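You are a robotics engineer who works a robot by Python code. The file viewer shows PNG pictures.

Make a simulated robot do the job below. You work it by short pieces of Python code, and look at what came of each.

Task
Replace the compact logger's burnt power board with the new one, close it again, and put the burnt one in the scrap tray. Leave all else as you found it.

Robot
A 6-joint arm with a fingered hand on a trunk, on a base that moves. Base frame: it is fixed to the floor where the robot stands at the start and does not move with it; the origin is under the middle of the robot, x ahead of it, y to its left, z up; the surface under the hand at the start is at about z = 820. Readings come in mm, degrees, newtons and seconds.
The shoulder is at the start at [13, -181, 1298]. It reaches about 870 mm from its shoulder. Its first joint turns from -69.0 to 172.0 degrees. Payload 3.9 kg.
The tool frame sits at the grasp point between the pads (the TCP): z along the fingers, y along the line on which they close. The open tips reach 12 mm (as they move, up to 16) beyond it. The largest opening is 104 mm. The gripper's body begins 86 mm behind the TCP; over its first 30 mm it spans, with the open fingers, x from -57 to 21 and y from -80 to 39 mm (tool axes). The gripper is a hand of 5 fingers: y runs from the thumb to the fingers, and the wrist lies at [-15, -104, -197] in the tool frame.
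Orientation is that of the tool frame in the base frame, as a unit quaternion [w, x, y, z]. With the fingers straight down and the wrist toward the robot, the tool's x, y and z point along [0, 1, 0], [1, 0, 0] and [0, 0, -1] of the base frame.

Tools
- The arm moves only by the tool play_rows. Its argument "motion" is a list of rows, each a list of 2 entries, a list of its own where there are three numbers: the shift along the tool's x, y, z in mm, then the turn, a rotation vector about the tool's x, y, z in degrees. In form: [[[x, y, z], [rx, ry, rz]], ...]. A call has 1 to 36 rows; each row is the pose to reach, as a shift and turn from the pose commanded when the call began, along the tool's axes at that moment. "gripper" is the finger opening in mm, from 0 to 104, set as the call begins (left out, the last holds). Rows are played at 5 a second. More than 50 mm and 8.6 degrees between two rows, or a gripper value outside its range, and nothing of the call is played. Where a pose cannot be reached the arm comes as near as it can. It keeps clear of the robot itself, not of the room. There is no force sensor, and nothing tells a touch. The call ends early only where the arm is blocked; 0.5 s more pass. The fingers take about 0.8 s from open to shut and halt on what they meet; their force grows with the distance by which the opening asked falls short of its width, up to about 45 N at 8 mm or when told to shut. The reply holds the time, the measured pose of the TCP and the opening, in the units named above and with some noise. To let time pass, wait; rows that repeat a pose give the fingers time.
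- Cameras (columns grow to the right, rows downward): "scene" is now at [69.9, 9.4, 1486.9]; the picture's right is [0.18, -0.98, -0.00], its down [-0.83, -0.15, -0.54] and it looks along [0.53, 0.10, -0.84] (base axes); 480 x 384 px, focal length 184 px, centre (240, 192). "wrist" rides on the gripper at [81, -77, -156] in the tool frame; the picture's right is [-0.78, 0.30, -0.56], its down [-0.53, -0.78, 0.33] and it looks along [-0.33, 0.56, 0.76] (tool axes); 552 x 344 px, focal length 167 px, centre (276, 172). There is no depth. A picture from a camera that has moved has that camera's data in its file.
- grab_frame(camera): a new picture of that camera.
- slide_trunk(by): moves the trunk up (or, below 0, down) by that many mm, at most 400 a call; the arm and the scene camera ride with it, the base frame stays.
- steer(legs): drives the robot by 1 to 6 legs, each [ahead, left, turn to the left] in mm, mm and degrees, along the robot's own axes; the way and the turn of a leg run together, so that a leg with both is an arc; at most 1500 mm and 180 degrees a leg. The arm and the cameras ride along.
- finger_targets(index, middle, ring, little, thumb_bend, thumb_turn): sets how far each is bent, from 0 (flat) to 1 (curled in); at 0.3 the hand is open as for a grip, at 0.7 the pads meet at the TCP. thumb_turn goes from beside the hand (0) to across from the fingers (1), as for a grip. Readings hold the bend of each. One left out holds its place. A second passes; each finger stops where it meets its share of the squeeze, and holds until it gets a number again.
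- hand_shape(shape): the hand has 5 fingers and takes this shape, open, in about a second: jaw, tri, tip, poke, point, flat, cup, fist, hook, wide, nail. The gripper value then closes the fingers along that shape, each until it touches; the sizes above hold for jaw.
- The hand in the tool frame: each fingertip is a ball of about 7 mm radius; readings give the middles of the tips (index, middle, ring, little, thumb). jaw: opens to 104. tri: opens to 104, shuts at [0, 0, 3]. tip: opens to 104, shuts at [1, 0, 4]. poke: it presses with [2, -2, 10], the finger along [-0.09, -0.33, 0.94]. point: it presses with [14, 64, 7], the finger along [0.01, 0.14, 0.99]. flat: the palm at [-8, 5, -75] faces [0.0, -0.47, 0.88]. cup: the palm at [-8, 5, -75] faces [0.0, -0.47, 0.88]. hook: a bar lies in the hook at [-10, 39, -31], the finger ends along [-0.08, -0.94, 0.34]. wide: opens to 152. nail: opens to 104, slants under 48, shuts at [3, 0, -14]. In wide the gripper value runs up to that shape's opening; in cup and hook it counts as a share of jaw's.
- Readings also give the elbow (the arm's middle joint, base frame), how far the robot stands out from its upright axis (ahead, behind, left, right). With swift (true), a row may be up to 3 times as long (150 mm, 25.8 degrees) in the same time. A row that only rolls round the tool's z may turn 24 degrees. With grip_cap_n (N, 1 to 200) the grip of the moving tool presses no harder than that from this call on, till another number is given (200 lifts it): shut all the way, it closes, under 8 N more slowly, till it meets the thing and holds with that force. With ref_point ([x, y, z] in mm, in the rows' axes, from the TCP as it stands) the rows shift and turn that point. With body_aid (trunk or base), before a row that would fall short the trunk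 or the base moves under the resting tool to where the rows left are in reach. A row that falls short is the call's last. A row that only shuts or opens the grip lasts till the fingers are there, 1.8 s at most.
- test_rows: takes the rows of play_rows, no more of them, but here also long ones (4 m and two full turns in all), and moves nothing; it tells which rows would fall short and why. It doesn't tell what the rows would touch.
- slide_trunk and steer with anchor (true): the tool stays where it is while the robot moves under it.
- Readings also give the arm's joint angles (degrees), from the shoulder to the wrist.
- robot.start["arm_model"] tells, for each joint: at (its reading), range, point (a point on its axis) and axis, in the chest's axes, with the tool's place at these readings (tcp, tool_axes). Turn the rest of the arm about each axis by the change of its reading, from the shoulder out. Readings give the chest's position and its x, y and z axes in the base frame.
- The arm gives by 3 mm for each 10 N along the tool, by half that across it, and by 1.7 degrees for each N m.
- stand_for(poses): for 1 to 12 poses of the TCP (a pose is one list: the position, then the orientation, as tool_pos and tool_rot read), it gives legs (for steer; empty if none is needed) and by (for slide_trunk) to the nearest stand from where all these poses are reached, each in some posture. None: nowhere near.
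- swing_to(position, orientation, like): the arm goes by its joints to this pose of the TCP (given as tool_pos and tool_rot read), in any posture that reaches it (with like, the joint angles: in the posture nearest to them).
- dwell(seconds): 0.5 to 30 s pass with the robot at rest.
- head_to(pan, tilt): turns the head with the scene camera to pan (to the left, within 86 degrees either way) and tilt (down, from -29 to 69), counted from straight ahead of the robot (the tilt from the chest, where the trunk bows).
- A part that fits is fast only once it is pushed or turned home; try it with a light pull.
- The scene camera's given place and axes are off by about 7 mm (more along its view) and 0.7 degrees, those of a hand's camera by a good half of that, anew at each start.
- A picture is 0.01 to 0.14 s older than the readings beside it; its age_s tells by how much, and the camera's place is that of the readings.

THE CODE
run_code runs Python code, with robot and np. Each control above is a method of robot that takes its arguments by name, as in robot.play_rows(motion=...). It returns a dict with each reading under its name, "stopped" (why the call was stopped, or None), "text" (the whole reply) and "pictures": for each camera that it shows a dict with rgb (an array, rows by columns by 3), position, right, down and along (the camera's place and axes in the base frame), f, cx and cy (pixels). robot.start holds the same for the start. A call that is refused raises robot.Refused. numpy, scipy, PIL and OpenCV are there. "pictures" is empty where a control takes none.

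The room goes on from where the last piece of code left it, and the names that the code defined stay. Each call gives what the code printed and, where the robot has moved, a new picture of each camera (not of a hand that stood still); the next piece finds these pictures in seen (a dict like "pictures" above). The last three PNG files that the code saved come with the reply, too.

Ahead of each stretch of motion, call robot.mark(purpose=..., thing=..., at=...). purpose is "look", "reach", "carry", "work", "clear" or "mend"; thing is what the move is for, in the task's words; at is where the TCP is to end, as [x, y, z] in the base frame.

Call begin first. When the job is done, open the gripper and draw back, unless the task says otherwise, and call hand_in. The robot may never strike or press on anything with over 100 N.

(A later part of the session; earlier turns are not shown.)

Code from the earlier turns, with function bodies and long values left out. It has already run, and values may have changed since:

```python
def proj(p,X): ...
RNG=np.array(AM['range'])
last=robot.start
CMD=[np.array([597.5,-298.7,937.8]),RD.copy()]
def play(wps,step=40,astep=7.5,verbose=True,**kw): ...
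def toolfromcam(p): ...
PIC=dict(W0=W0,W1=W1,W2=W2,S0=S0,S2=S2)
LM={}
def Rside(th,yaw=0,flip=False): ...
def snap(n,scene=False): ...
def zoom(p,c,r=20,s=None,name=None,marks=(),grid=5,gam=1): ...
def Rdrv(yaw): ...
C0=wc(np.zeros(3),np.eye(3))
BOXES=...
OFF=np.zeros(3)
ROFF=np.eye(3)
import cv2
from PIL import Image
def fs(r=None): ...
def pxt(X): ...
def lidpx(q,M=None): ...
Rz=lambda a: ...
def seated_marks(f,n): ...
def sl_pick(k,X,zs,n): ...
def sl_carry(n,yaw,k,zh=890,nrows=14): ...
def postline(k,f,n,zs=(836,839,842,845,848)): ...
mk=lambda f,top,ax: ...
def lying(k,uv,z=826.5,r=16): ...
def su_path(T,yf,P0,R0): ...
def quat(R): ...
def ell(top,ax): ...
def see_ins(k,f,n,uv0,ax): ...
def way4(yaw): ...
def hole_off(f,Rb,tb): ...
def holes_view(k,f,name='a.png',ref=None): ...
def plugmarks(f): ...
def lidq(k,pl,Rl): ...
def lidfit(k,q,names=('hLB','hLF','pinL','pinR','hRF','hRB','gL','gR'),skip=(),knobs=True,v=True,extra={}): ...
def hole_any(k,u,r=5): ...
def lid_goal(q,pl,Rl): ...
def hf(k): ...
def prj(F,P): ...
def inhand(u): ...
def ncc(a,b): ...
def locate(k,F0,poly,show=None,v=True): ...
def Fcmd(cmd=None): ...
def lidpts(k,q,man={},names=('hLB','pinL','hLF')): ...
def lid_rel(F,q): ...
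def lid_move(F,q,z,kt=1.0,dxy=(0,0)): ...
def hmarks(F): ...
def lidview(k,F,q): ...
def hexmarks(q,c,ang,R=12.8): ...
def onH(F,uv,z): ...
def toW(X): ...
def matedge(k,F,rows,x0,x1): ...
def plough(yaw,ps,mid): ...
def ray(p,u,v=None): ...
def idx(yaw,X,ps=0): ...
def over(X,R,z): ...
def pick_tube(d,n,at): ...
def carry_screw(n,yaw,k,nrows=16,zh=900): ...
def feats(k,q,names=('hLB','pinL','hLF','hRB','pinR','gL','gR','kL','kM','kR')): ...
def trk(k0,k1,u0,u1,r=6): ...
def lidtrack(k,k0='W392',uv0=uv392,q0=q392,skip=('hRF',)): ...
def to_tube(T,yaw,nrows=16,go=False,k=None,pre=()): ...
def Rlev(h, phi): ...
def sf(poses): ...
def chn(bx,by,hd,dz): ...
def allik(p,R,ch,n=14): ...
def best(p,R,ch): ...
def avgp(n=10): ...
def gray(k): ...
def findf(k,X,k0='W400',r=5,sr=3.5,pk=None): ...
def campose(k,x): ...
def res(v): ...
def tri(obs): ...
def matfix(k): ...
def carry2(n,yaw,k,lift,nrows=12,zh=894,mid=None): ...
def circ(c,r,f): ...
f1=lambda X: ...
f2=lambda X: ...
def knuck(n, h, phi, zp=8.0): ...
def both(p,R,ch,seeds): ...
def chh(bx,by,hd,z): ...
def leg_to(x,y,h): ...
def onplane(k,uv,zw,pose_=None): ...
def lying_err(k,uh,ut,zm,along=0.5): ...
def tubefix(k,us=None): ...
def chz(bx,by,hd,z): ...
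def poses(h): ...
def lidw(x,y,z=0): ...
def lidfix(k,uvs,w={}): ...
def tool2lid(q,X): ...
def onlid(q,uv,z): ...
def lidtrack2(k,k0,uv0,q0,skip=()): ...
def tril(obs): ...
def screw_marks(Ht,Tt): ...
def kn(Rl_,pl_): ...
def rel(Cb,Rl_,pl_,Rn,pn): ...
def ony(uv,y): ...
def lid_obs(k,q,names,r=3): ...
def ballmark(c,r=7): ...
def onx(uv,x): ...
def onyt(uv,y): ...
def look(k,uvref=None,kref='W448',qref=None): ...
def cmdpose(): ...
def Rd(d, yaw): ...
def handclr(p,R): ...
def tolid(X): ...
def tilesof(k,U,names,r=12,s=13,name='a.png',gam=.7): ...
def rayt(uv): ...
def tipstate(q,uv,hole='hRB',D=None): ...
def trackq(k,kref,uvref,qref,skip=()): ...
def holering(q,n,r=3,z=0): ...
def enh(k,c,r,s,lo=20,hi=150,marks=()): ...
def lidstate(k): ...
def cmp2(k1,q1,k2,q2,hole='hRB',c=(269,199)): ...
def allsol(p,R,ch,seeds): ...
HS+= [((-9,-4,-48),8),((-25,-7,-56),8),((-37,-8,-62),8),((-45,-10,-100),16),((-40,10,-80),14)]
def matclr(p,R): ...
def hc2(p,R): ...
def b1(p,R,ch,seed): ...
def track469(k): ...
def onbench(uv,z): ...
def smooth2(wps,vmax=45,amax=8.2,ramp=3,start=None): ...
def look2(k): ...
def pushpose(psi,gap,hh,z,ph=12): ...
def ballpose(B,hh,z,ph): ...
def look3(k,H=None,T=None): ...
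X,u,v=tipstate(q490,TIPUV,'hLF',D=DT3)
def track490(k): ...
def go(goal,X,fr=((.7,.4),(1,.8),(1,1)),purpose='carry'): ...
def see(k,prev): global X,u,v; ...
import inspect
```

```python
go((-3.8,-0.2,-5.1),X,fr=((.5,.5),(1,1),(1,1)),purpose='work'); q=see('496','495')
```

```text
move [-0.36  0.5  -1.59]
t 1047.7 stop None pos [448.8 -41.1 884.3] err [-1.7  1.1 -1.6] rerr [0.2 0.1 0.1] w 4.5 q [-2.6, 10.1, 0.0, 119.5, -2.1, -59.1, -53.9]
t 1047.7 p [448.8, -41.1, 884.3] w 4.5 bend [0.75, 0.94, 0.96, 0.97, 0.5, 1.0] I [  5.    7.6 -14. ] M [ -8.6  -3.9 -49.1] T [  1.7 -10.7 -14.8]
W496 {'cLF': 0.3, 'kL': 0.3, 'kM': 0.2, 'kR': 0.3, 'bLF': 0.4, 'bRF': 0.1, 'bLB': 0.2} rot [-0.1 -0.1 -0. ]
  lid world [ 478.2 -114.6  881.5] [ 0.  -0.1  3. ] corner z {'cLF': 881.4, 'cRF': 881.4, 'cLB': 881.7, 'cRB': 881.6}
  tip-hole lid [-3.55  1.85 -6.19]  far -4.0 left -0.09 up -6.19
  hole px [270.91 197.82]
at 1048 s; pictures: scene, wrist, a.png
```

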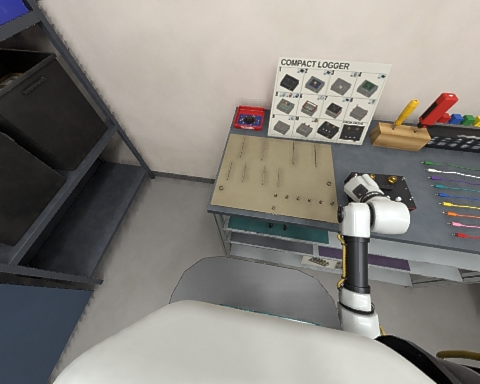

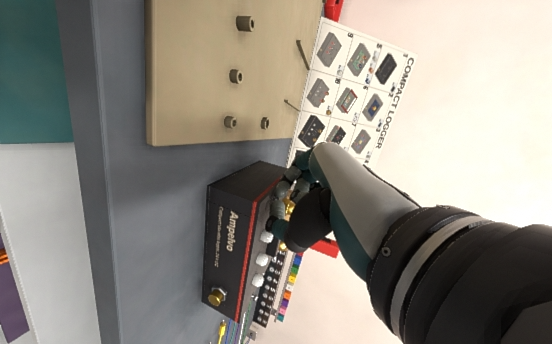

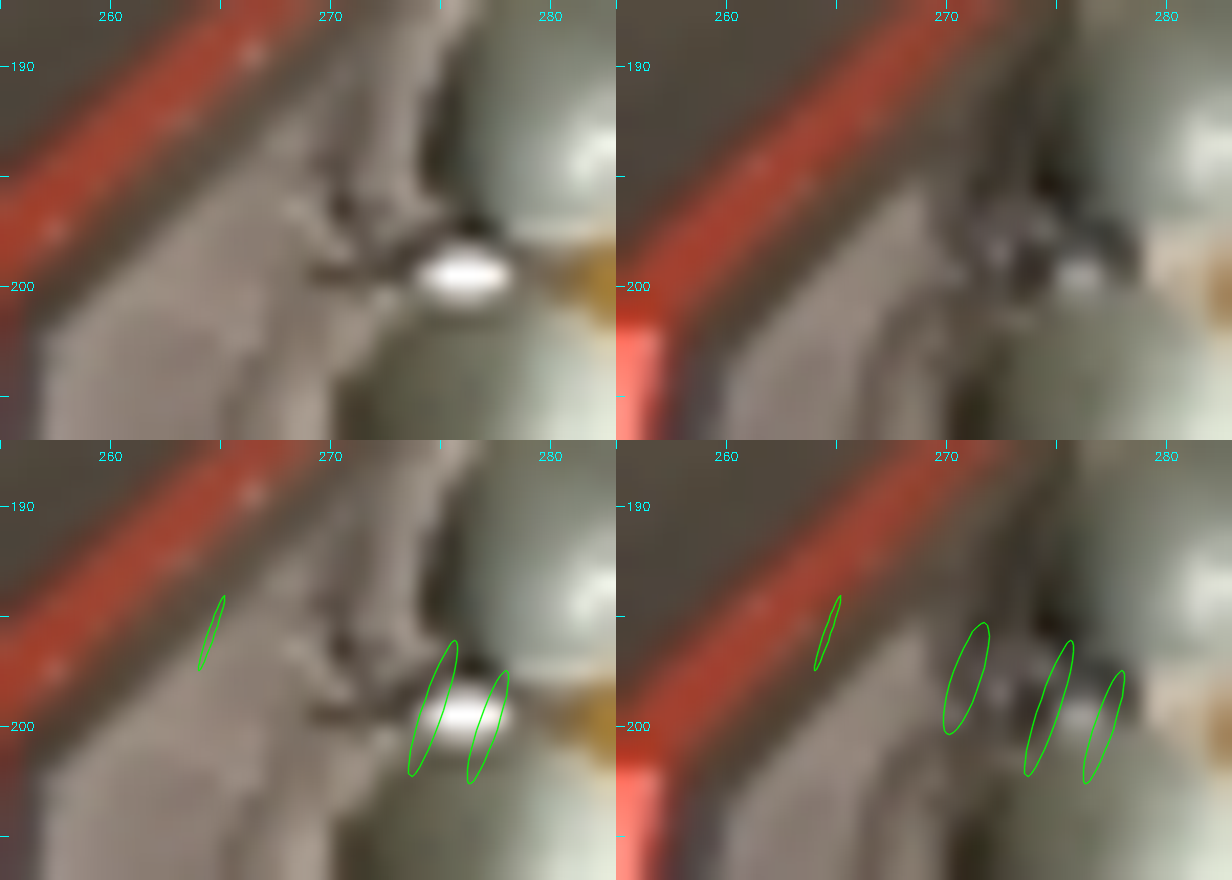

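```python
p0,R0=CMD[0].copy(),CMD[1].copy()
robot.mark(purpose='clear', thing='screw', at=(p0+[0,0,14]).round(1).tolist())
play([(p0+np.array([0,0,z]),R0,60) for z in (0.6,1.2,2,6,11,14)],gripper=18,grip_cap_n=200)
snap('497'); fs(); q=track490('W497'); q497=q
c=lidpx(q)['hLF']; print(c)
mk=[holering(q,'hLF'),holering(q,'hLF',4,5.7),holering(q,'hLF',3.5,8.7)]
ims=[enh('W497',tuple(np.round(c+[4,1]).astype(int)),(16,12),19,lo=10,hi=150,marks=m) for m in ((),mk)]
Image.fromarray(np.hstack(ims)).save('a.png')
```

```text
t 1049.9 stop None pos [450.5 -40.9 898.6] err [ 0.   1.3 -1.3] rerr [0.2 0.1 0.1] w 17.8 q [-1.8, 10.6, 0.0, 121.3, -1.6, -61.7, -53.8]
t 1049.9 p [450.5, -40.9, 898.6] w 17.8 bend [0.73, 0.93, 0.95, 0.96, 0.5, 1.0] I [  3.2  16.1 -14. ] M [ -7.8  -4.4 -47.2] T [  2.1 -17.2 -15.4]
W497 {'cLF': 0.1, 'kL': 0.1, 'kM': 0.3, 'kR': 0.1, 'cRF': 0.1, 'bLF': 0.1, 'bRF': 0.1, 'bLB': 0.1} rot [ 0.2 -0.1  0.2]
  lid world [ 478.7 -115.3  882.7] [0.1 0.2 3.1] corner z {'cLF': 883.2, 'cRF': 882.8, 'cLB': 882.7, 'cRB': 882.3}
[260.37 194.13]
at 1050 s; pictures: scene, wrist, a.png
```

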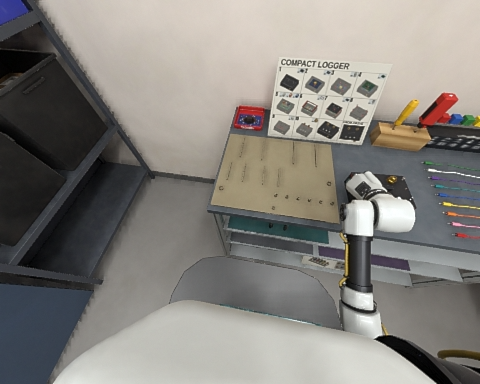

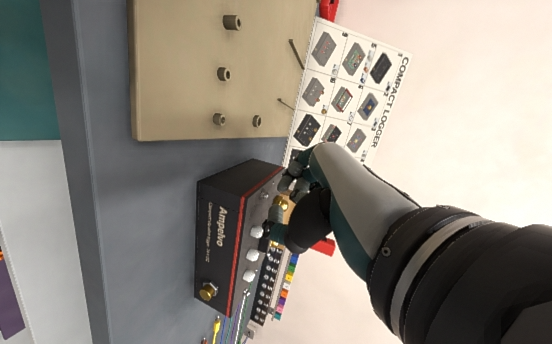

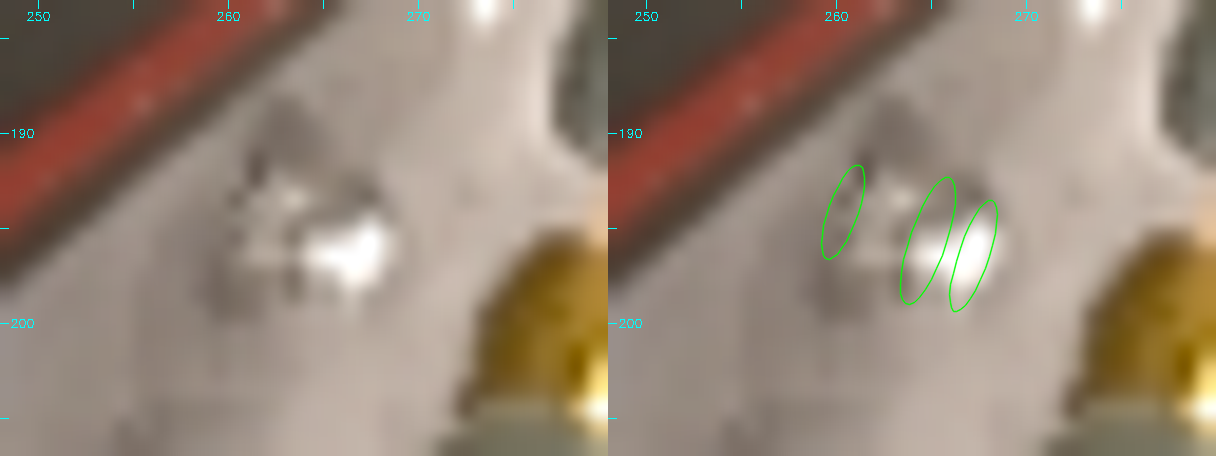

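```python
for i in range(0,70):
    for sfx in ('','a'):
        k='W%d%s'%(i,sfx)
        if k in PIC:
            p,R=toolfromcam(PIC[k]); print(k,p.round(0),'z',R[:,2].round(2),'y',R[:,1].round(2), 'S' if 'S'+k[1:] in PIC else '')
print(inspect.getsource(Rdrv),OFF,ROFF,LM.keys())
```

```text
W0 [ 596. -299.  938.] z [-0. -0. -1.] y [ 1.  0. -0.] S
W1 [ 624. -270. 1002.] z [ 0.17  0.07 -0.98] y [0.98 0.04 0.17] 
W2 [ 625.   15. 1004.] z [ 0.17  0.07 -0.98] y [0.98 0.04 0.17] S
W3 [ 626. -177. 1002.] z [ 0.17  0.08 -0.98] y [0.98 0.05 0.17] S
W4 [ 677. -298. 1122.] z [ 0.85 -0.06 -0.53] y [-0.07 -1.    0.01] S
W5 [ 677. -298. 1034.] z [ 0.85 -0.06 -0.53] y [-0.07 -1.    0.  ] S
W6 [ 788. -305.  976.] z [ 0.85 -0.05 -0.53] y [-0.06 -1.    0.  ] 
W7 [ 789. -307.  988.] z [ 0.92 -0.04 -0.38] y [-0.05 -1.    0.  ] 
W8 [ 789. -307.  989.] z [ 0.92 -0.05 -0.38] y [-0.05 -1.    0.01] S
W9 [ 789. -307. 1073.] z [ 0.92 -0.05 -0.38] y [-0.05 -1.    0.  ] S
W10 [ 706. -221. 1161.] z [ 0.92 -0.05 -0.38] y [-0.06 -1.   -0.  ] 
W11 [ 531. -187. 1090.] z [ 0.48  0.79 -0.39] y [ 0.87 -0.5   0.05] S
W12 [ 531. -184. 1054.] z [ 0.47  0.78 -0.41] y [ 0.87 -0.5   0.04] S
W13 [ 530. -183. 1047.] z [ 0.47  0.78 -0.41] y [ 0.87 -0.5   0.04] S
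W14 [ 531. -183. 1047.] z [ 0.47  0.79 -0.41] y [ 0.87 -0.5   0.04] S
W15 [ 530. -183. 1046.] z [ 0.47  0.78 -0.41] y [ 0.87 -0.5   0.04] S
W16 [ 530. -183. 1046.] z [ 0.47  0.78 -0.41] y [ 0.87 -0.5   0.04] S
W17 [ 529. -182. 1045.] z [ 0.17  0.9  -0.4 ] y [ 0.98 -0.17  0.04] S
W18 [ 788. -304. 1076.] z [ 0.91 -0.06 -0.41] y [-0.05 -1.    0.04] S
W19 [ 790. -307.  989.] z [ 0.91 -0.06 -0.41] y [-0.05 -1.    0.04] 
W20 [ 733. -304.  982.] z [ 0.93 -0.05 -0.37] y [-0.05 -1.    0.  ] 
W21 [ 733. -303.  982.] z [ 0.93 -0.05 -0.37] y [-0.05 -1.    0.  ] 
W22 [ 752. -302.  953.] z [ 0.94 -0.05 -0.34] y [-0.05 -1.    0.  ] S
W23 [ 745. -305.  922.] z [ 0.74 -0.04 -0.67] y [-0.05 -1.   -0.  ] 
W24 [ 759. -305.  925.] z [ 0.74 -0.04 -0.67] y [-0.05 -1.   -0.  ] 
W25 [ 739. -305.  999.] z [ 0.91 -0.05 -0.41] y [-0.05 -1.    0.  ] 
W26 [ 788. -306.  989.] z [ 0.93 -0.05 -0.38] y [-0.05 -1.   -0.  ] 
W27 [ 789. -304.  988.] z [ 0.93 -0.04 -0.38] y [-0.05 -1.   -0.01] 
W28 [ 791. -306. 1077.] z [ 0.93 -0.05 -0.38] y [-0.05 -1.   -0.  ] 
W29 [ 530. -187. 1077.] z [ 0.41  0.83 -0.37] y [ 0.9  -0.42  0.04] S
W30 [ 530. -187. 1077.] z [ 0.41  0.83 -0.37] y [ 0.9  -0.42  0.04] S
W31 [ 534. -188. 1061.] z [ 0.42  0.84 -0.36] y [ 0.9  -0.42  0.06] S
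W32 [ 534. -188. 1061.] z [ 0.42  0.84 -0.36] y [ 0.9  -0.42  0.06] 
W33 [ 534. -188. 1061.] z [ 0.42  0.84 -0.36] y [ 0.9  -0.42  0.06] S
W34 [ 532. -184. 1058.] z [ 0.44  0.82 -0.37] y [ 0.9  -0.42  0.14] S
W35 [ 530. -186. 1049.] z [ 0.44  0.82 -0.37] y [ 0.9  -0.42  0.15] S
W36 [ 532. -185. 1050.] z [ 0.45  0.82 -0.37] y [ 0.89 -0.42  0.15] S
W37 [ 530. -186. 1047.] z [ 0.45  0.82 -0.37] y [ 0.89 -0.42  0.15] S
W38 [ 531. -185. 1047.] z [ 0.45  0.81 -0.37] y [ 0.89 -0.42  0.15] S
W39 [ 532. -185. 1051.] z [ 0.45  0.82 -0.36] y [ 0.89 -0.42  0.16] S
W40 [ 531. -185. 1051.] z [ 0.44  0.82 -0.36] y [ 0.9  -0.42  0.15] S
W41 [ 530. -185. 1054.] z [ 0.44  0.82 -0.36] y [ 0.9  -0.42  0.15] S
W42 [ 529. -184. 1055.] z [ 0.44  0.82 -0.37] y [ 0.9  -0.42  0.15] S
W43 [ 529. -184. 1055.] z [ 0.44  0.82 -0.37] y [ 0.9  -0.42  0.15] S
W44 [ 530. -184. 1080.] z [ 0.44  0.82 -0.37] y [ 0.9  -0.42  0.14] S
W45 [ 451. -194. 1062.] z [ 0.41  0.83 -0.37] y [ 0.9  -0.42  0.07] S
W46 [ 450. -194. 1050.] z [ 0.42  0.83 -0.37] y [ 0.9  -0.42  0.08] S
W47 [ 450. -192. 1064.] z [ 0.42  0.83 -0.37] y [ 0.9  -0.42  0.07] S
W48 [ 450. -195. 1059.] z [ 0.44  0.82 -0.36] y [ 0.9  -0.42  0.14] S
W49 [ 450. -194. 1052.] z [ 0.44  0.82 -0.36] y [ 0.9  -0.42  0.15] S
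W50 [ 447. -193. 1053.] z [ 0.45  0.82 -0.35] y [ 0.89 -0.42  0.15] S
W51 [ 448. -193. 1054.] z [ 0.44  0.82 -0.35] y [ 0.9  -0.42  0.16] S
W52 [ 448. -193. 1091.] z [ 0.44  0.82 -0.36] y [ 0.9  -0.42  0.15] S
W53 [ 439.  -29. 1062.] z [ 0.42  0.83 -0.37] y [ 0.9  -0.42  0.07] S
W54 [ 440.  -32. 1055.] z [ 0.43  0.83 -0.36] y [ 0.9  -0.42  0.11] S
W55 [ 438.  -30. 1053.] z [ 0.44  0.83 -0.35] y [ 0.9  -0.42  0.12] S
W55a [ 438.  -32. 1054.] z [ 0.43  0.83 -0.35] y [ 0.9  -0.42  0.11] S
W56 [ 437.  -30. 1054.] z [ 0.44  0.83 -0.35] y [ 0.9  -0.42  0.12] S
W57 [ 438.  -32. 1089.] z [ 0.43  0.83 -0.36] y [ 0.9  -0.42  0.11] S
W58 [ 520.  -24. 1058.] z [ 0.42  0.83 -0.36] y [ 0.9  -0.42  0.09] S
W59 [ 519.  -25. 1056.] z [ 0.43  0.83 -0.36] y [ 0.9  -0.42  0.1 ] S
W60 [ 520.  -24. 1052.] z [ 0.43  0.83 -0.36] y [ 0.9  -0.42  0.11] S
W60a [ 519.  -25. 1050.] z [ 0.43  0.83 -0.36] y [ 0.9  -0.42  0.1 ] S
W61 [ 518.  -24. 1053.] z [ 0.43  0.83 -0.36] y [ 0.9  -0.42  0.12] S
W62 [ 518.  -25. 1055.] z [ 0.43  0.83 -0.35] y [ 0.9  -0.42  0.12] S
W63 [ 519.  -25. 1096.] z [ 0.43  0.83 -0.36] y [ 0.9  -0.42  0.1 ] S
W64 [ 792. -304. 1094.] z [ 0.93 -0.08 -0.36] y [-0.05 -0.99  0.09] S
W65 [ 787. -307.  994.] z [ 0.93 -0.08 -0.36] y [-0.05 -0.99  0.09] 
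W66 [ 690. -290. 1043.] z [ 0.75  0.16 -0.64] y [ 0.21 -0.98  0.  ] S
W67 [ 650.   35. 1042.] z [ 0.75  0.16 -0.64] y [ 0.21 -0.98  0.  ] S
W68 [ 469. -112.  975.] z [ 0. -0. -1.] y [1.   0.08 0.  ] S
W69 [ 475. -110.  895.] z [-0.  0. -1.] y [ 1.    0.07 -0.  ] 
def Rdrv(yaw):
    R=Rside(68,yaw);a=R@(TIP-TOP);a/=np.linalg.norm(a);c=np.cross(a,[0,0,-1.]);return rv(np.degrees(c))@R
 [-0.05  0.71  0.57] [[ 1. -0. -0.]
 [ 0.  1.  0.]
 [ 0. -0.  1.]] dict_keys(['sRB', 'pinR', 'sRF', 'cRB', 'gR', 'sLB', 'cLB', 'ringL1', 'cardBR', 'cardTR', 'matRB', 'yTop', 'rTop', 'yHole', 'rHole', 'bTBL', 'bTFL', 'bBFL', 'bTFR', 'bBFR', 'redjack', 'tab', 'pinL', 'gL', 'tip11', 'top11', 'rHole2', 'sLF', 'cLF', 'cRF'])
at 1050 s; pictures: none, as the robot has not moved
```

```python
def grid(keys,name,s=1.2,cols=2):
    ims=[]
    for k in keys:
        im=cv2.resize(PIC[k]['rgb'],None,fx=s,fy=s,interpolation=cv2.INTER_CUBIC); cv2.putText(im,k,(5,20),0,.7,(0,255,0),2); ims.append(im)
    rows=[np.hstack(ims[i:i+cols]) for i in range(0,len(ims),cols)]
    Image.fromarray(np.vstack(rows)).save(name)
grid(['W20','W22','W23','W24','W25','W26'],'a.png',1.25)
S=np.array([790.4,-304,923.])
ims=[]
for k in ['W5','W20','W22','W23','W24','W25','W26','W65']:
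    p,R=toolfromcam(PIC[k]); uv=proj(C0,R.T@(S-p)); im=zoom(k,uv,(25,25),s=7,gam=.8); cv2.putText(im,k,(5,340),0,.7,(0,255,0),2); ims.append(im)
Image.fromarray(np.vstack([np.hstack(ims[:4]),np.hstack(ims[4:])])).save('b.png')
```

```text
at 1050 s; pictures: a.png, b.png
```

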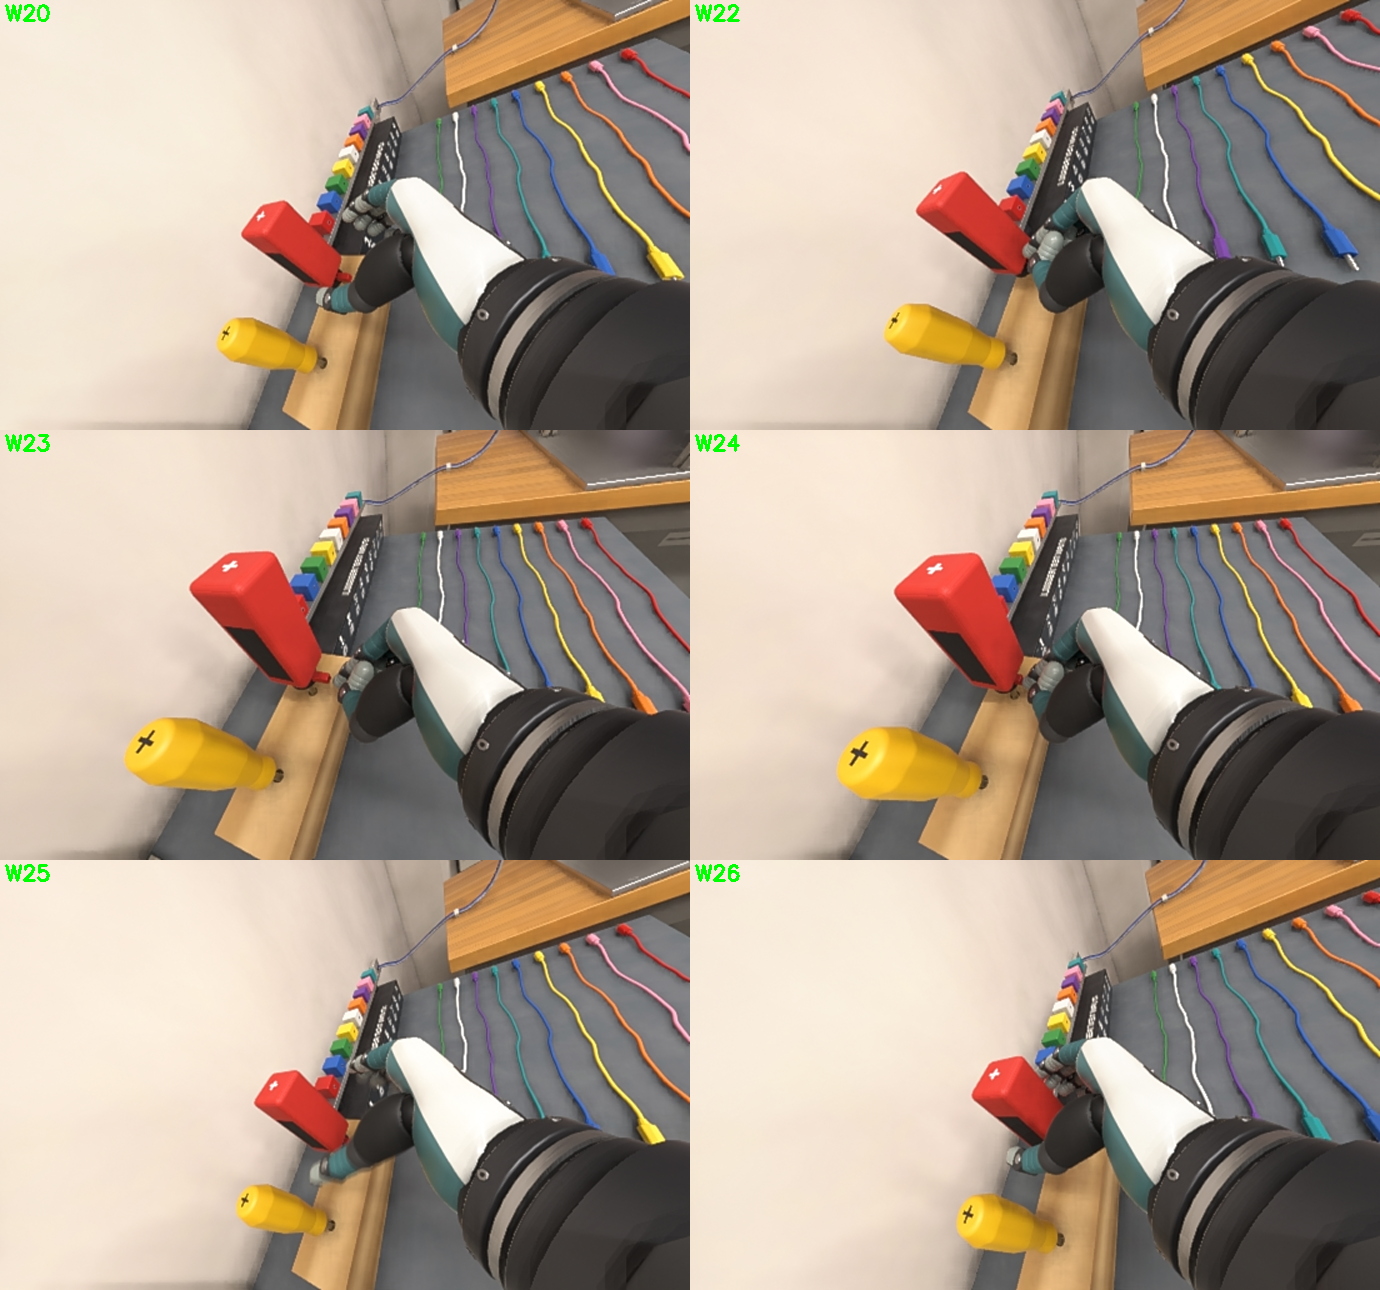

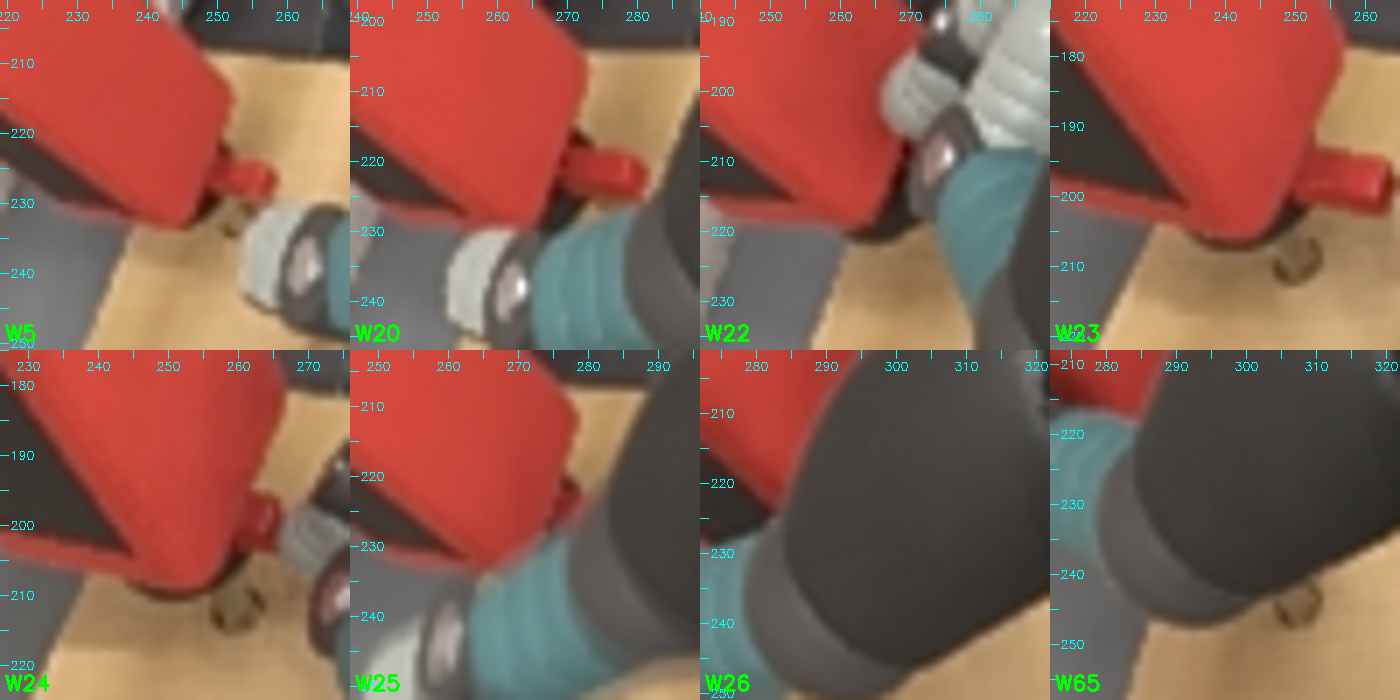

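```python
print(BOXES); 
for k,v_ in LM.items(): print(k,np.round(v_,1))
print(HS)
grid(['W4','W5','W9','W10','W18','W28','W64','W66'],'a.png',1.25)
```

```text
{'bench': ([320, -1000, 700], [930, 485, 826]), 'logger': ([402, -205, 820], [545, -12, 884]), 'block': ([750, -357, 820], [832, -165, 889]), 'yellow': ([780, -235, 880], [812, -203, 1016]), 'wall': ([925, -1000, 0], [1200, 1000, 2000])}
sRB [ 529.6 -186.1  885.2]
pinR [ 489.8 -189.4  881.9]
sRF [ 450.2 -192.2  885.3]
cRB [ 547.1 -194.2  881. ]
gR [ 514.  -142.9  905.2]
sLB [517.4 -24.6 885.1]
cLB [534.  -14.8 880.9]
ringL1 [509.1  43.2 829.9]
cardBR [ 748.9 -118.   824.2]
cardTR [ 903.1 -116.1 1082.9]
matRB [728.8  19.7 822.9]
yTop [ 796.8 -216.6 1014.5]
rTop [ 787.5 -304.4 1044.5]
yHole [ 793.8 -219.1  889. ]
rHole [ 802.1 -308.4  877. ]
bTBL [ 829.8 -167.8  888.8]
bTFL [ 760.  -165.5  888.8]
bBFL [ 760.6 -165.5  820.2]
bTFR [ 751.4 -354.6  888.9]
bBFR [ 752.2 -355.1  820.1]
redjack [ 824.2 -393.9  928.9]
tab [ 763.9 -304.   922.7]
pinL [477.4 -28.  883. ]
gL [508.6 -71.2 905.1]
tip11 [ 532.4 -188.5  925.8]
top11 [ 528.2 -190.1 1145.9]
rHole2 [ 790.4 -303.9  888.8]
sLF [438.  -30.7 885.2]
cLF [404.5 -26.  881. ]
cRF [ 417.7 -205.   881. ]
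[((3.5, 7.1, -12.8), 7.5), ((1.9, -12.3, -14.7), 8.5), ((6, 20, -24), 8.5), ((7, 27, -33), 9), ((8, 34, -43), 9.5), ((9, 27, -64), 11), ((10, 19, -85), 16), ((4, -22, -19), 9), ((4, -33, -23), 10), ((3, -38, -40), 10), ((2, -45, -60), 17), ((0, -45, -85), 22), ((-10, 23, -30), 9), ((-27, 22, -35), 10), ((-43, 17, -46), 9), ((-15, -10, -100), 40), ((-9, -4, -48), 8), ((-25, -7, -56), 8), ((-37, -8, -62), 8), ((-45, -10, -100), 16), ((-40, 10, -80), 14)]
at 1050 s; pictures: a.png
```

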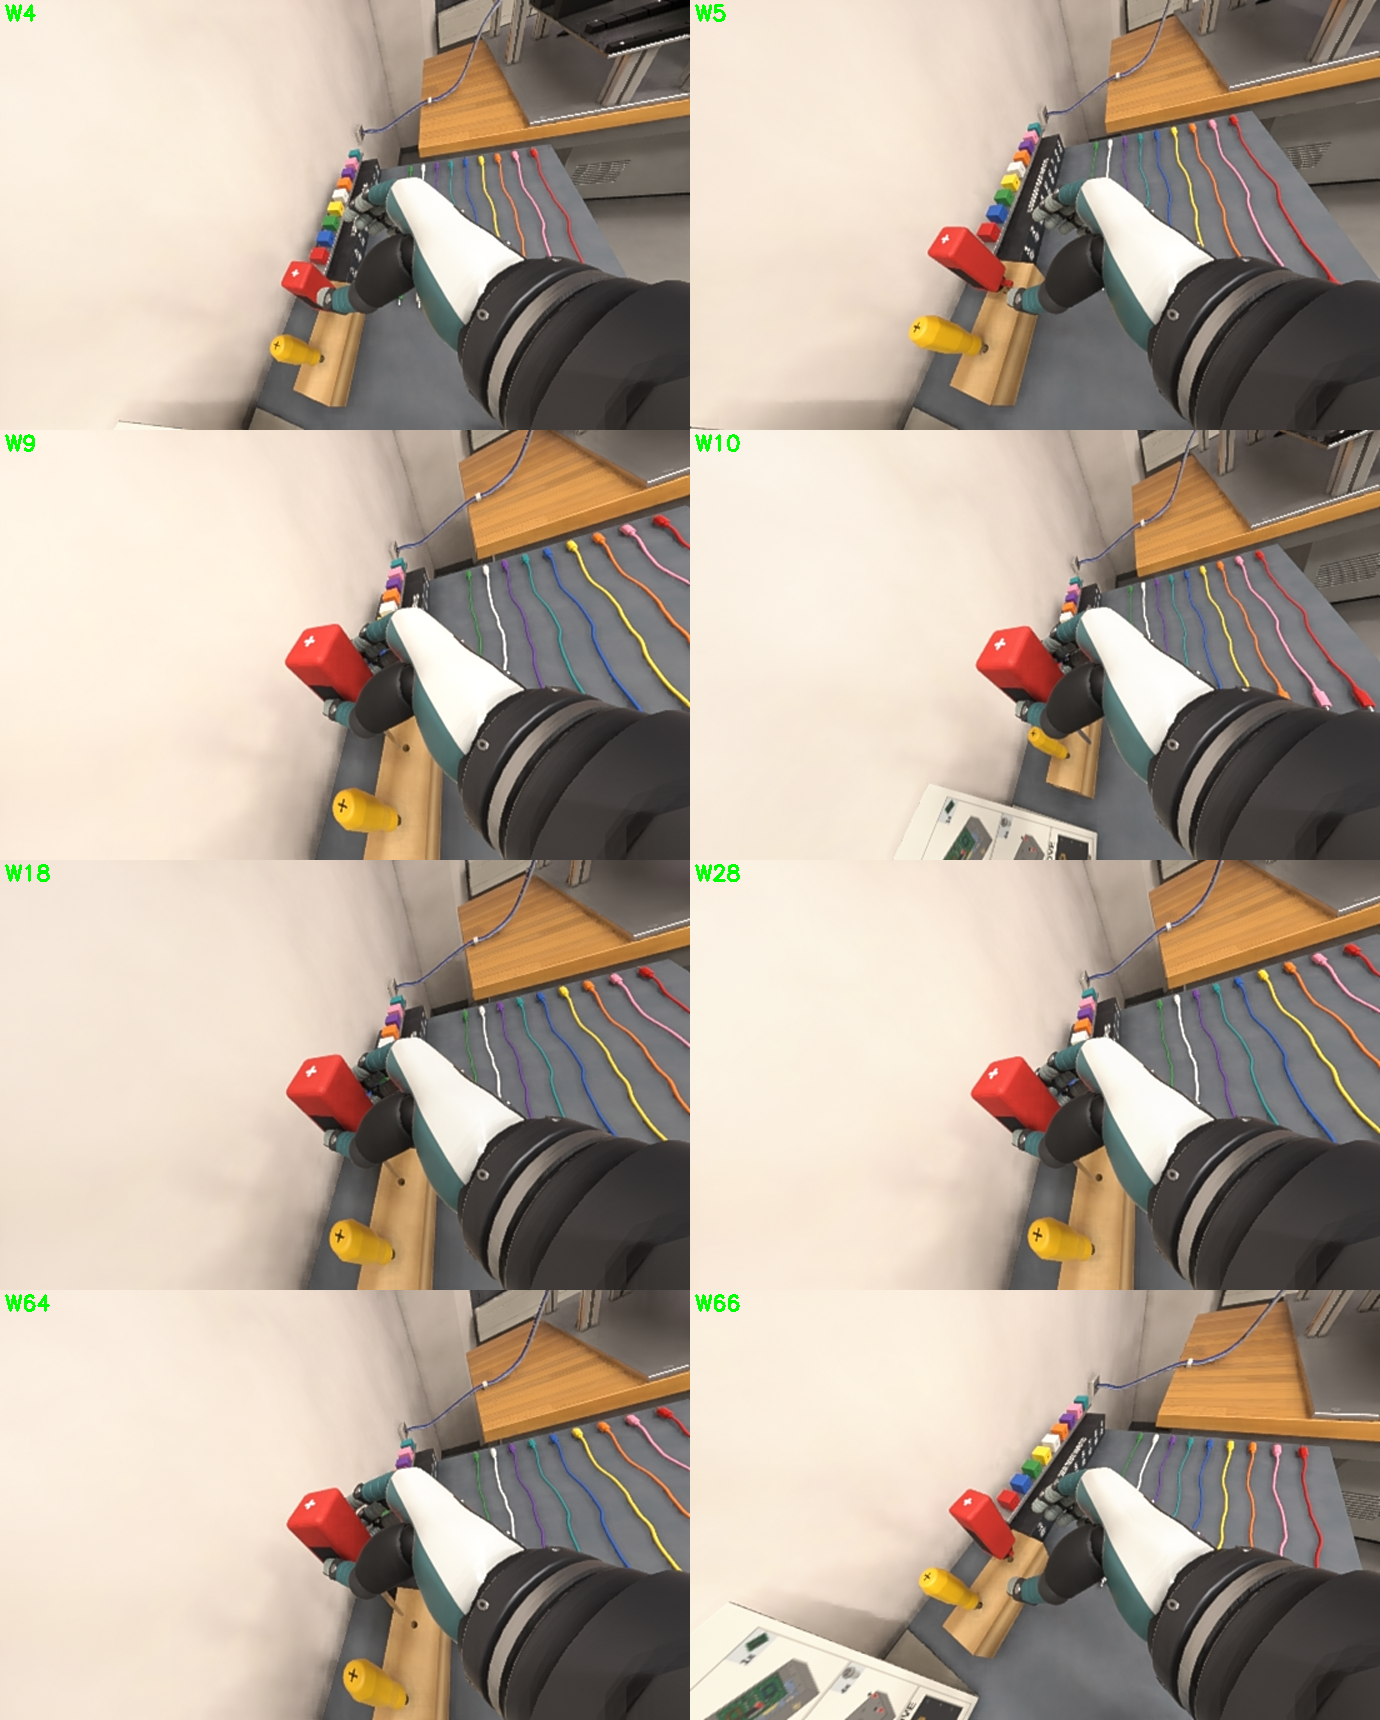

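```python
print(RNG, last['stands out'], last['chest position'], last['robot x, y, heading'], last['trunk travel left (down, up)'])
seeds=[[0,10,0,120,0,-60,-54],[20,10,0,80,60,-30,0],[20,20,0,80,-60,-30,0],[30,20,0,60,90,30,-30],[30,20,0,60,-90,30,30],[40,30,0,50,0,30,0]]
Bp=np.array([827,-305.5,923.]); bt=np.array([2.6,.3,3.4])
for bx,by,hd in ((0,90,0),(0,0,0),(0,-100,0),(30,-100,0),(0,-200,0),(30,-200,0)):
  for z in (1204,):
    ch=chz(bx,by,hd,z); print('base',bx,by,hd,z,' grasp',allsol(np.array([789,-306.5,989.]),Rside(68,-3),ch,seeds))
    for yaw in (35,50,65,80):
        for th in (48,60):
            R=Rside(th,yaw); print('   ',yaw,th,allsol(Bp-R@bt,R,ch,seeds))
```

```text
[[ -66.  170.]
 [ -23.  147.]
 [   0.    0.]
 [   2.  144.]
 [-164.  164.]
 [-115.  115.]
 [-172.  172.]] [505.0, 320.0, 285.0, 359.0] [-46.1, 288.0, 1246.8] [-25.9, 294.4, -0.4] [-349.0, 108.0]
base 0 90 0 1204  grasp [(27, [56, 7, 37, -58, -40, 145], 61), (18, [54, 16, 57, 146, 48, -60], 72)]
    35 48 []
    35 60 []
    50 48 []
    50 60 []
    65 48 []
    65 60 []
    80 48 []
    80 60 []
base 0 0 0 1204  grasp [(22, [54, -1, 41, -65, -47, 147], 55), (27, [52, 6, 63, 137, 55, -58], 72)]
    35 48 []
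    35 60 [(23, [63, 8, 25, 7, -19, 68], 39)]
    50 48 []
    50 60 []
    65 48 []
    65 60 []
    80 48 []
    80 60 []
base 0 -100 0 1204  grasp [(12, [55, -11, 37, -75, -52, 154], 59), (17, [53, -6, 62, 124, 59, -53], 72)]
    35 48 [(21, [64, -2, 27, -21, -32, 86], 59)]
    35 60 [(22, [57, -1, 33, -19, -22, 90], 39)]
    50 48 [(18, [70, 2, 20, 12, -30, 49], 59)]
    50 60 [(27, [64, 4, 29, 29, -26, 42], 40), (0, [78, 5, 2, 50, -18, 18], 40)]
    65 48 []
    65 60 []
    80 48 []
    80 60 []
base 30 -100 0 1204  grasp [(11, [48, -12, 51, -72, -54, 146], 40), (17, [46, -6, 74, 126, 61, -59], 58)]
    35 48 [(20, [53, -3, 48, -17, -42, 80], 59)]
    35 60 [(21, [48, -2, 52, -14, -31, 85], 39)]
    50 48 [(25, [56, 2, 48, 9, -43, 53], 59)]
    50 60 [(27, [52, 4, 51, 22, -35, 51], 40)]
    65 48 [(30, [66, 7, 32, 35, -45, 24], 63)]
    65 60 [(28, [65, 10, 30, 54, -41, 15], 47)]
    80 48 []
    80 60 []
base 0 -200 0 1204  grasp [(4, [62, -19, 20, -85, -59, 167], 63), (7, [58, -16, 51, 111, 62, -44], 72)]
    35 48 [(12, [65, -11, 20, -40, -31, 104], 59)]
    35 60 [(13, [58, -10, 27, -45, -21, 115], 39)]
    50 48 [(16, [68, -7, 22, -7, -29, 66], 59)]
    50 60 [(17, [61, -6, 31, 6, -23, 61], 40)]
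    65 48 []
    65 60 []
    80 48 []
    80 60 []
base 30 -200 0 1204  grasp [(2, [52, -21, 39, -83, -60, 156], 57), (5, [49, -18, 66, 112, 63, -51], 72)]
    35 48 [(11, [54, -12, 43, -33, -41, 92], 59)]
    35 60 [(12, [49, -11, 47, -34, -29, 100], 39)]
    50 48 [(15, [55, -8, 47, -6, -41, 63], 59)]
    50 60 [(16, [51, -7, 51, 4, -32, 62], 40)]
    65 48 [(20, [61, -3, 40, 20, -44, 36], 63)]
    65 60 [(23, [58, 0, 43, 36, -39, 31], 47)]
    80 48 []
    80 60 []
at 1050 s; pictures: none, as the robot has not moved
```

```python
prev=None
for k in PIC:
    if k[0]=='S' and k!='Savg':
        p=np.array(PIC[k]['position'])
        if prev is None or np.linalg.norm(p-prev)>25: print(k,p.round(0),np.round(PIC[k]['along'],2))
        prev=p
print(robot.start['stands out'],robot.start['joint angles'])
ch=chz(-132,190,0,1204)
for P in ([530,-187,1050],[450,-194,1050],[438,-31,1050],[519,-25,1050]): print(P,allsol(np.array(P,float),Rside(68,65),ch,seeds))
snap('498',True); zoom('S498',(290,250),(130,90),name='a.png',gam=.7,grid=10)
```

```text
S0 [  70.    9. 1487.] [ 0.53  0.1  -0.84]
S2 [  70.  294. 1487.] [ 0.53  0.1  -0.84]
S3 [  70.  100. 1487.] [ 0.53  0.1  -0.84]
S5 [  93.  102. 1391.] [ 0.49  0.1  -0.87]
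S11 [ -11.  189. 1487.] [ 0.53  0.1  -0.84]
S18 [  92.  100. 1390.] [ 0.48  0.1  -0.87]
S29 [ -38.  198. 1390.] [ 0.49  0.1  -0.87]
S64 [  94.   99. 1390.] [ 0.49  0.1  -0.87]
S67 [  52.  424. 1390.] [ 0.49  0.1  -0.87]
S202 [  86.  422. 1390.] [ 0.49  0.1  -0.87]
S214 [  25.  422. 1390.] [ 0.49  0.1  -0.87]
S218 [  81.  422. 1390.] [ 0.49  0.1  -0.87]
S271 [  47.  484. 1390.] [ 0.27  0.42 -0.87]
S278 [  80.  421. 1390.] [ 0.49  0.09 -0.87]
S300 [ -18.  599. 1390.] [ 0.49  0.1  -0.87]
S330 [  77.  412. 1390.] [ 0.49  0.1  -0.87]
S335 [  63.  581. 1390.] [ 0.49  0.1  -0.87]
S364 [  81.  448. 1390.] [ 0.49  0.1  -0.87]
S410 [  43.  572. 1536.] [ 0.43  0.34 -0.84]
S420 [  52.  332. 1536.] [ 0.54  0.1  -0.84]
S424 [  66.  395. 1433.] [ 0.51  0.09 -0.85]
S432 [ -34.  216. 1433.] [ 0.51  0.1  -0.85]
S468 [  56.  300. 1433.] [ 0.51  0.1  -0.86]
[673.0, 284.0, 284.0, 362.0] [31.6, 10.1, 0.0, 84.6, 10.2, -78.6, -1.0]
[530, -187, 1050] [(59, [40, 41, 79, 77, -56, 40], 168)]
[450, -194, 1050] [(46, [18, 61, 98, 91, -40, 48], 171)]
[438, -31, 1050] [(24, [18, 33, 120, 49, -56, 71], 155)]
[519, -25, 1050] [(42, [33, 21, 102, 46, -61, 59], 153)]
a.png origin 160 160 scale 5
at 1050 s; pictures: a.png
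```

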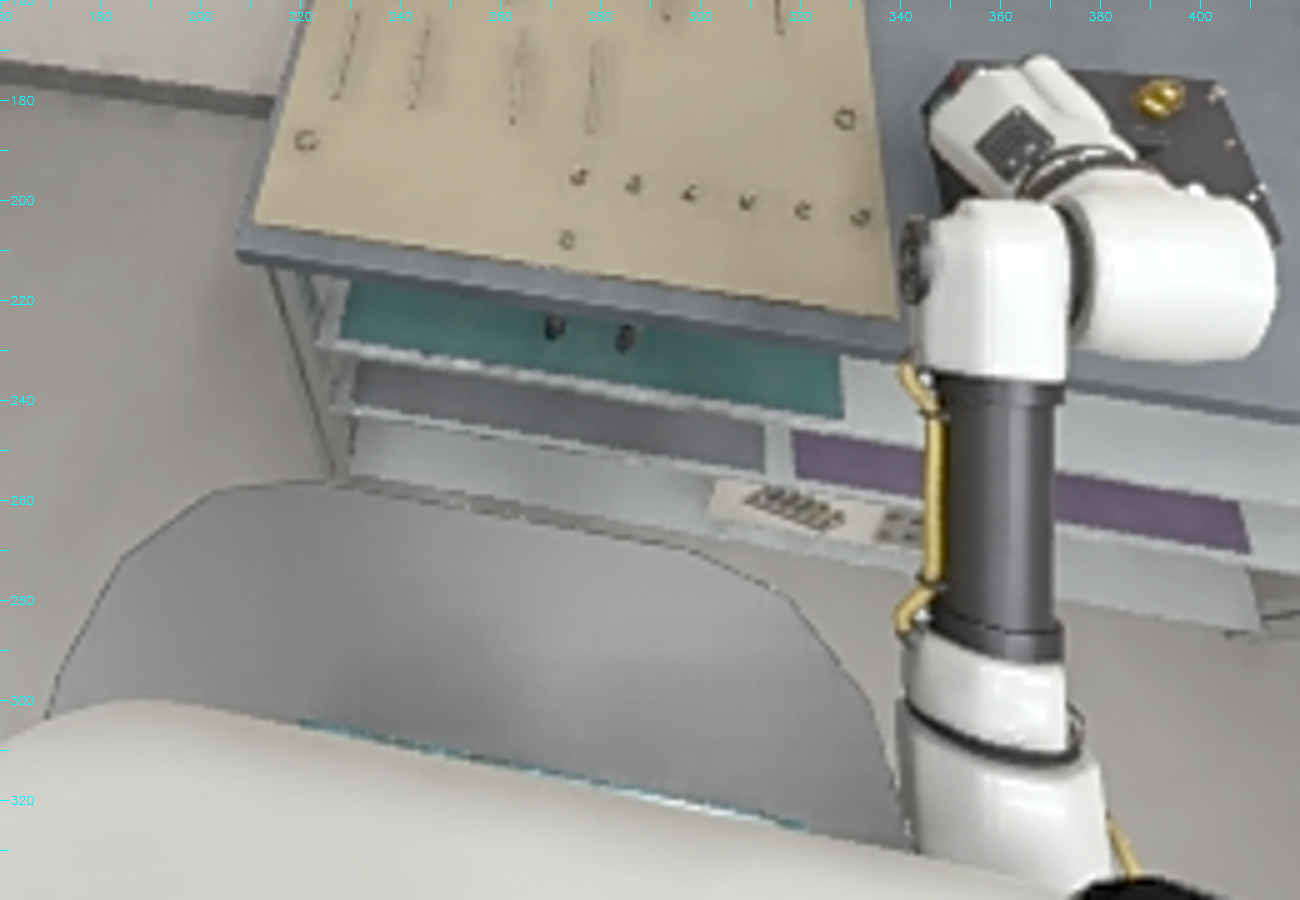

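```python
ims=[]
for k in ['W5','W66','W22','W23']:
    p,R=toolfromcam(PIC[k]); uv=proj(C0,R.T@(np.array([800,-345,940.])-p)); im=zoom(k,uv,(58,45),s=6,gam=.8,grid=5); cv2.putText(im,k,(5,530),0,.7,(0,255,0),2); ims.append(im)
Image.fromarray(np.vstack([np.hstack(ims[:2]),np.hstack(ims[2:])])).save('a.png')
```

```text
at 1050 s; pictures: a.png
```

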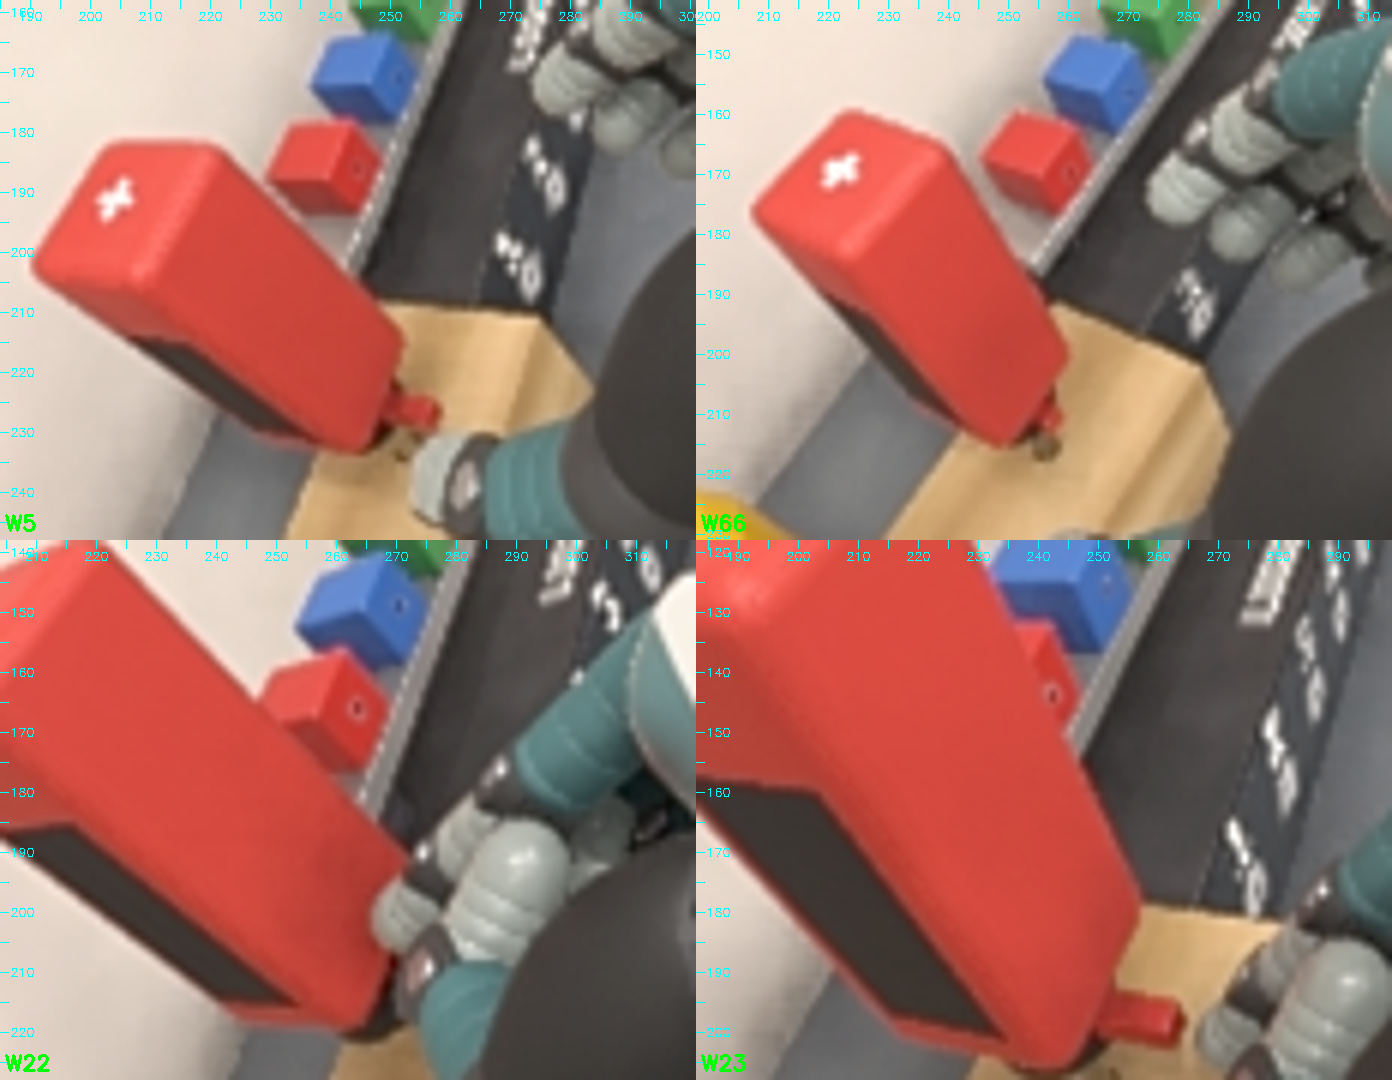

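```python
def wray(k,uv):
    p,R=toolfromcam(PIC[k]); d=C0['along']+C0['right']*(uv[0]-276)/C0['f']+C0['down']*(uv[1]-172)/C0['f']; d=R@d
    return p+R@C0['position'],d/np.linalg.norm(d)
def wpx(k,Xw):
    p,R=toolfromcam(PIC[k]); return pxt((np.atleast_2d(Xw)-p)@R)
def wtri(obs):
    A=np.zeros((3,3)); b=np.zeros(3)
    for k,uv in obs.items():
        o,d=wray(k,uv); M=np.eye(3)-np.outer(d,d); A+=M; b+=M@o
    Xw=np.linalg.solve(A,b); return Xw.round(1),[np.round(wpx(k,Xw)[0]-uv,1).tolist() for k,uv in obs.items()]
def wz(k,uv,z):
    o,d=wray(k,uv); return o+d*(z-o[2])/d[2]
print('socket',wtri({'W5':(244.5,186.3),'W66':(260.3,169.8),'W22':(263.5,166),'W23':(242.3,143.7)}))
print('jack TFL',wtri({'W5':(239,187),'W66':(254.5,171),'W22':(256,168)}))
print('hb FR',wtri({'W5':(252,215.5),'W66':(260,200),'W23':(257.2,179.5)}))
print('hb FL',wtri({'W5':(245.5,233.5),'W66':(249.5,215.5),'W23':(241,206),'W22':(263,220.5)}))
print('cross',wtri({'W5':(204,191),'W66':(221.8,169.5)}))
print('red end',wtri({'W5':(257,226.5),'W23':(263.3,198.5),'W20':(279.8,222.3)}))
def handle_marks(k,c=(790.4,-304),yaw=-3,hx=17,hy=17,z0=932,z1=1044.5,lean=(0,0)):
    P=lambda x,y,z: np.r_[np.array(c)+(Rz(yaw)@[x,y,0])[:2]+np.array(lean)*(z-889)/155,z]
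    sq=[(-hx,-hy),(-hx,hy),(hx,hy),(hx,-hy),(-hx,-hy)]
    m=[wpx(k,np.array([P(x,y,z) for x,y in sq])) for z in (z0,z1)]+[wpx(k,np.array([P(x,y,z0),P(x,y,z1)])) for x,y in sq[:4]]
    m+=[wpx(k,np.array([P(-26.5,0,923),P(26.5,0,923)]))]
    return m
ims=[]
for k in ['W5','W66','W20','W23']:
    uv=wpx(k,[790,-304,975.])[0]; im=zoom(k,uv,(70,60),s=5,gam=.8,grid=5,marks=handle_marks(k)); ims.append(im)
Image.fromarray(np.vstack([np.hstack(ims[:2]),np.hstack(ims[2:])])).save('a.png')
```

```text
socket (array([ 821.7, -392.4,  931.4]), [[0.2, 0.1], [0.2, 0.2], [0.1, 0.1], [-0.7, -0.5]])
jack TFL (array([ 826. , -380.5,  942.4]), [[-0.1, 1.0], [0.2, -0.7], [0.0, -0.4]])
hb FR (array([ 766.6, -318.3,  945. ]), [[-0.3, -0.6], [0.8, 1.0], [-1.2, -0.4]])
hb FL (array([ 777.1, -287. ,  933.7]), [[-1.3, -0.1], [0.0, 0.1], [0.8, 0.6], [1.0, -0.4]])
cross (array([ 802.8, -310.7, 1035.7]), [[-1.0, 0.5], [1.0, -0.2]])
red end (array([ 757.4, -302.7,  928.9]), [[0.2, 0.5], [-0.3, 0.2], [-0.1, -0.8]])
at 1050 s; pictures: a.png
```

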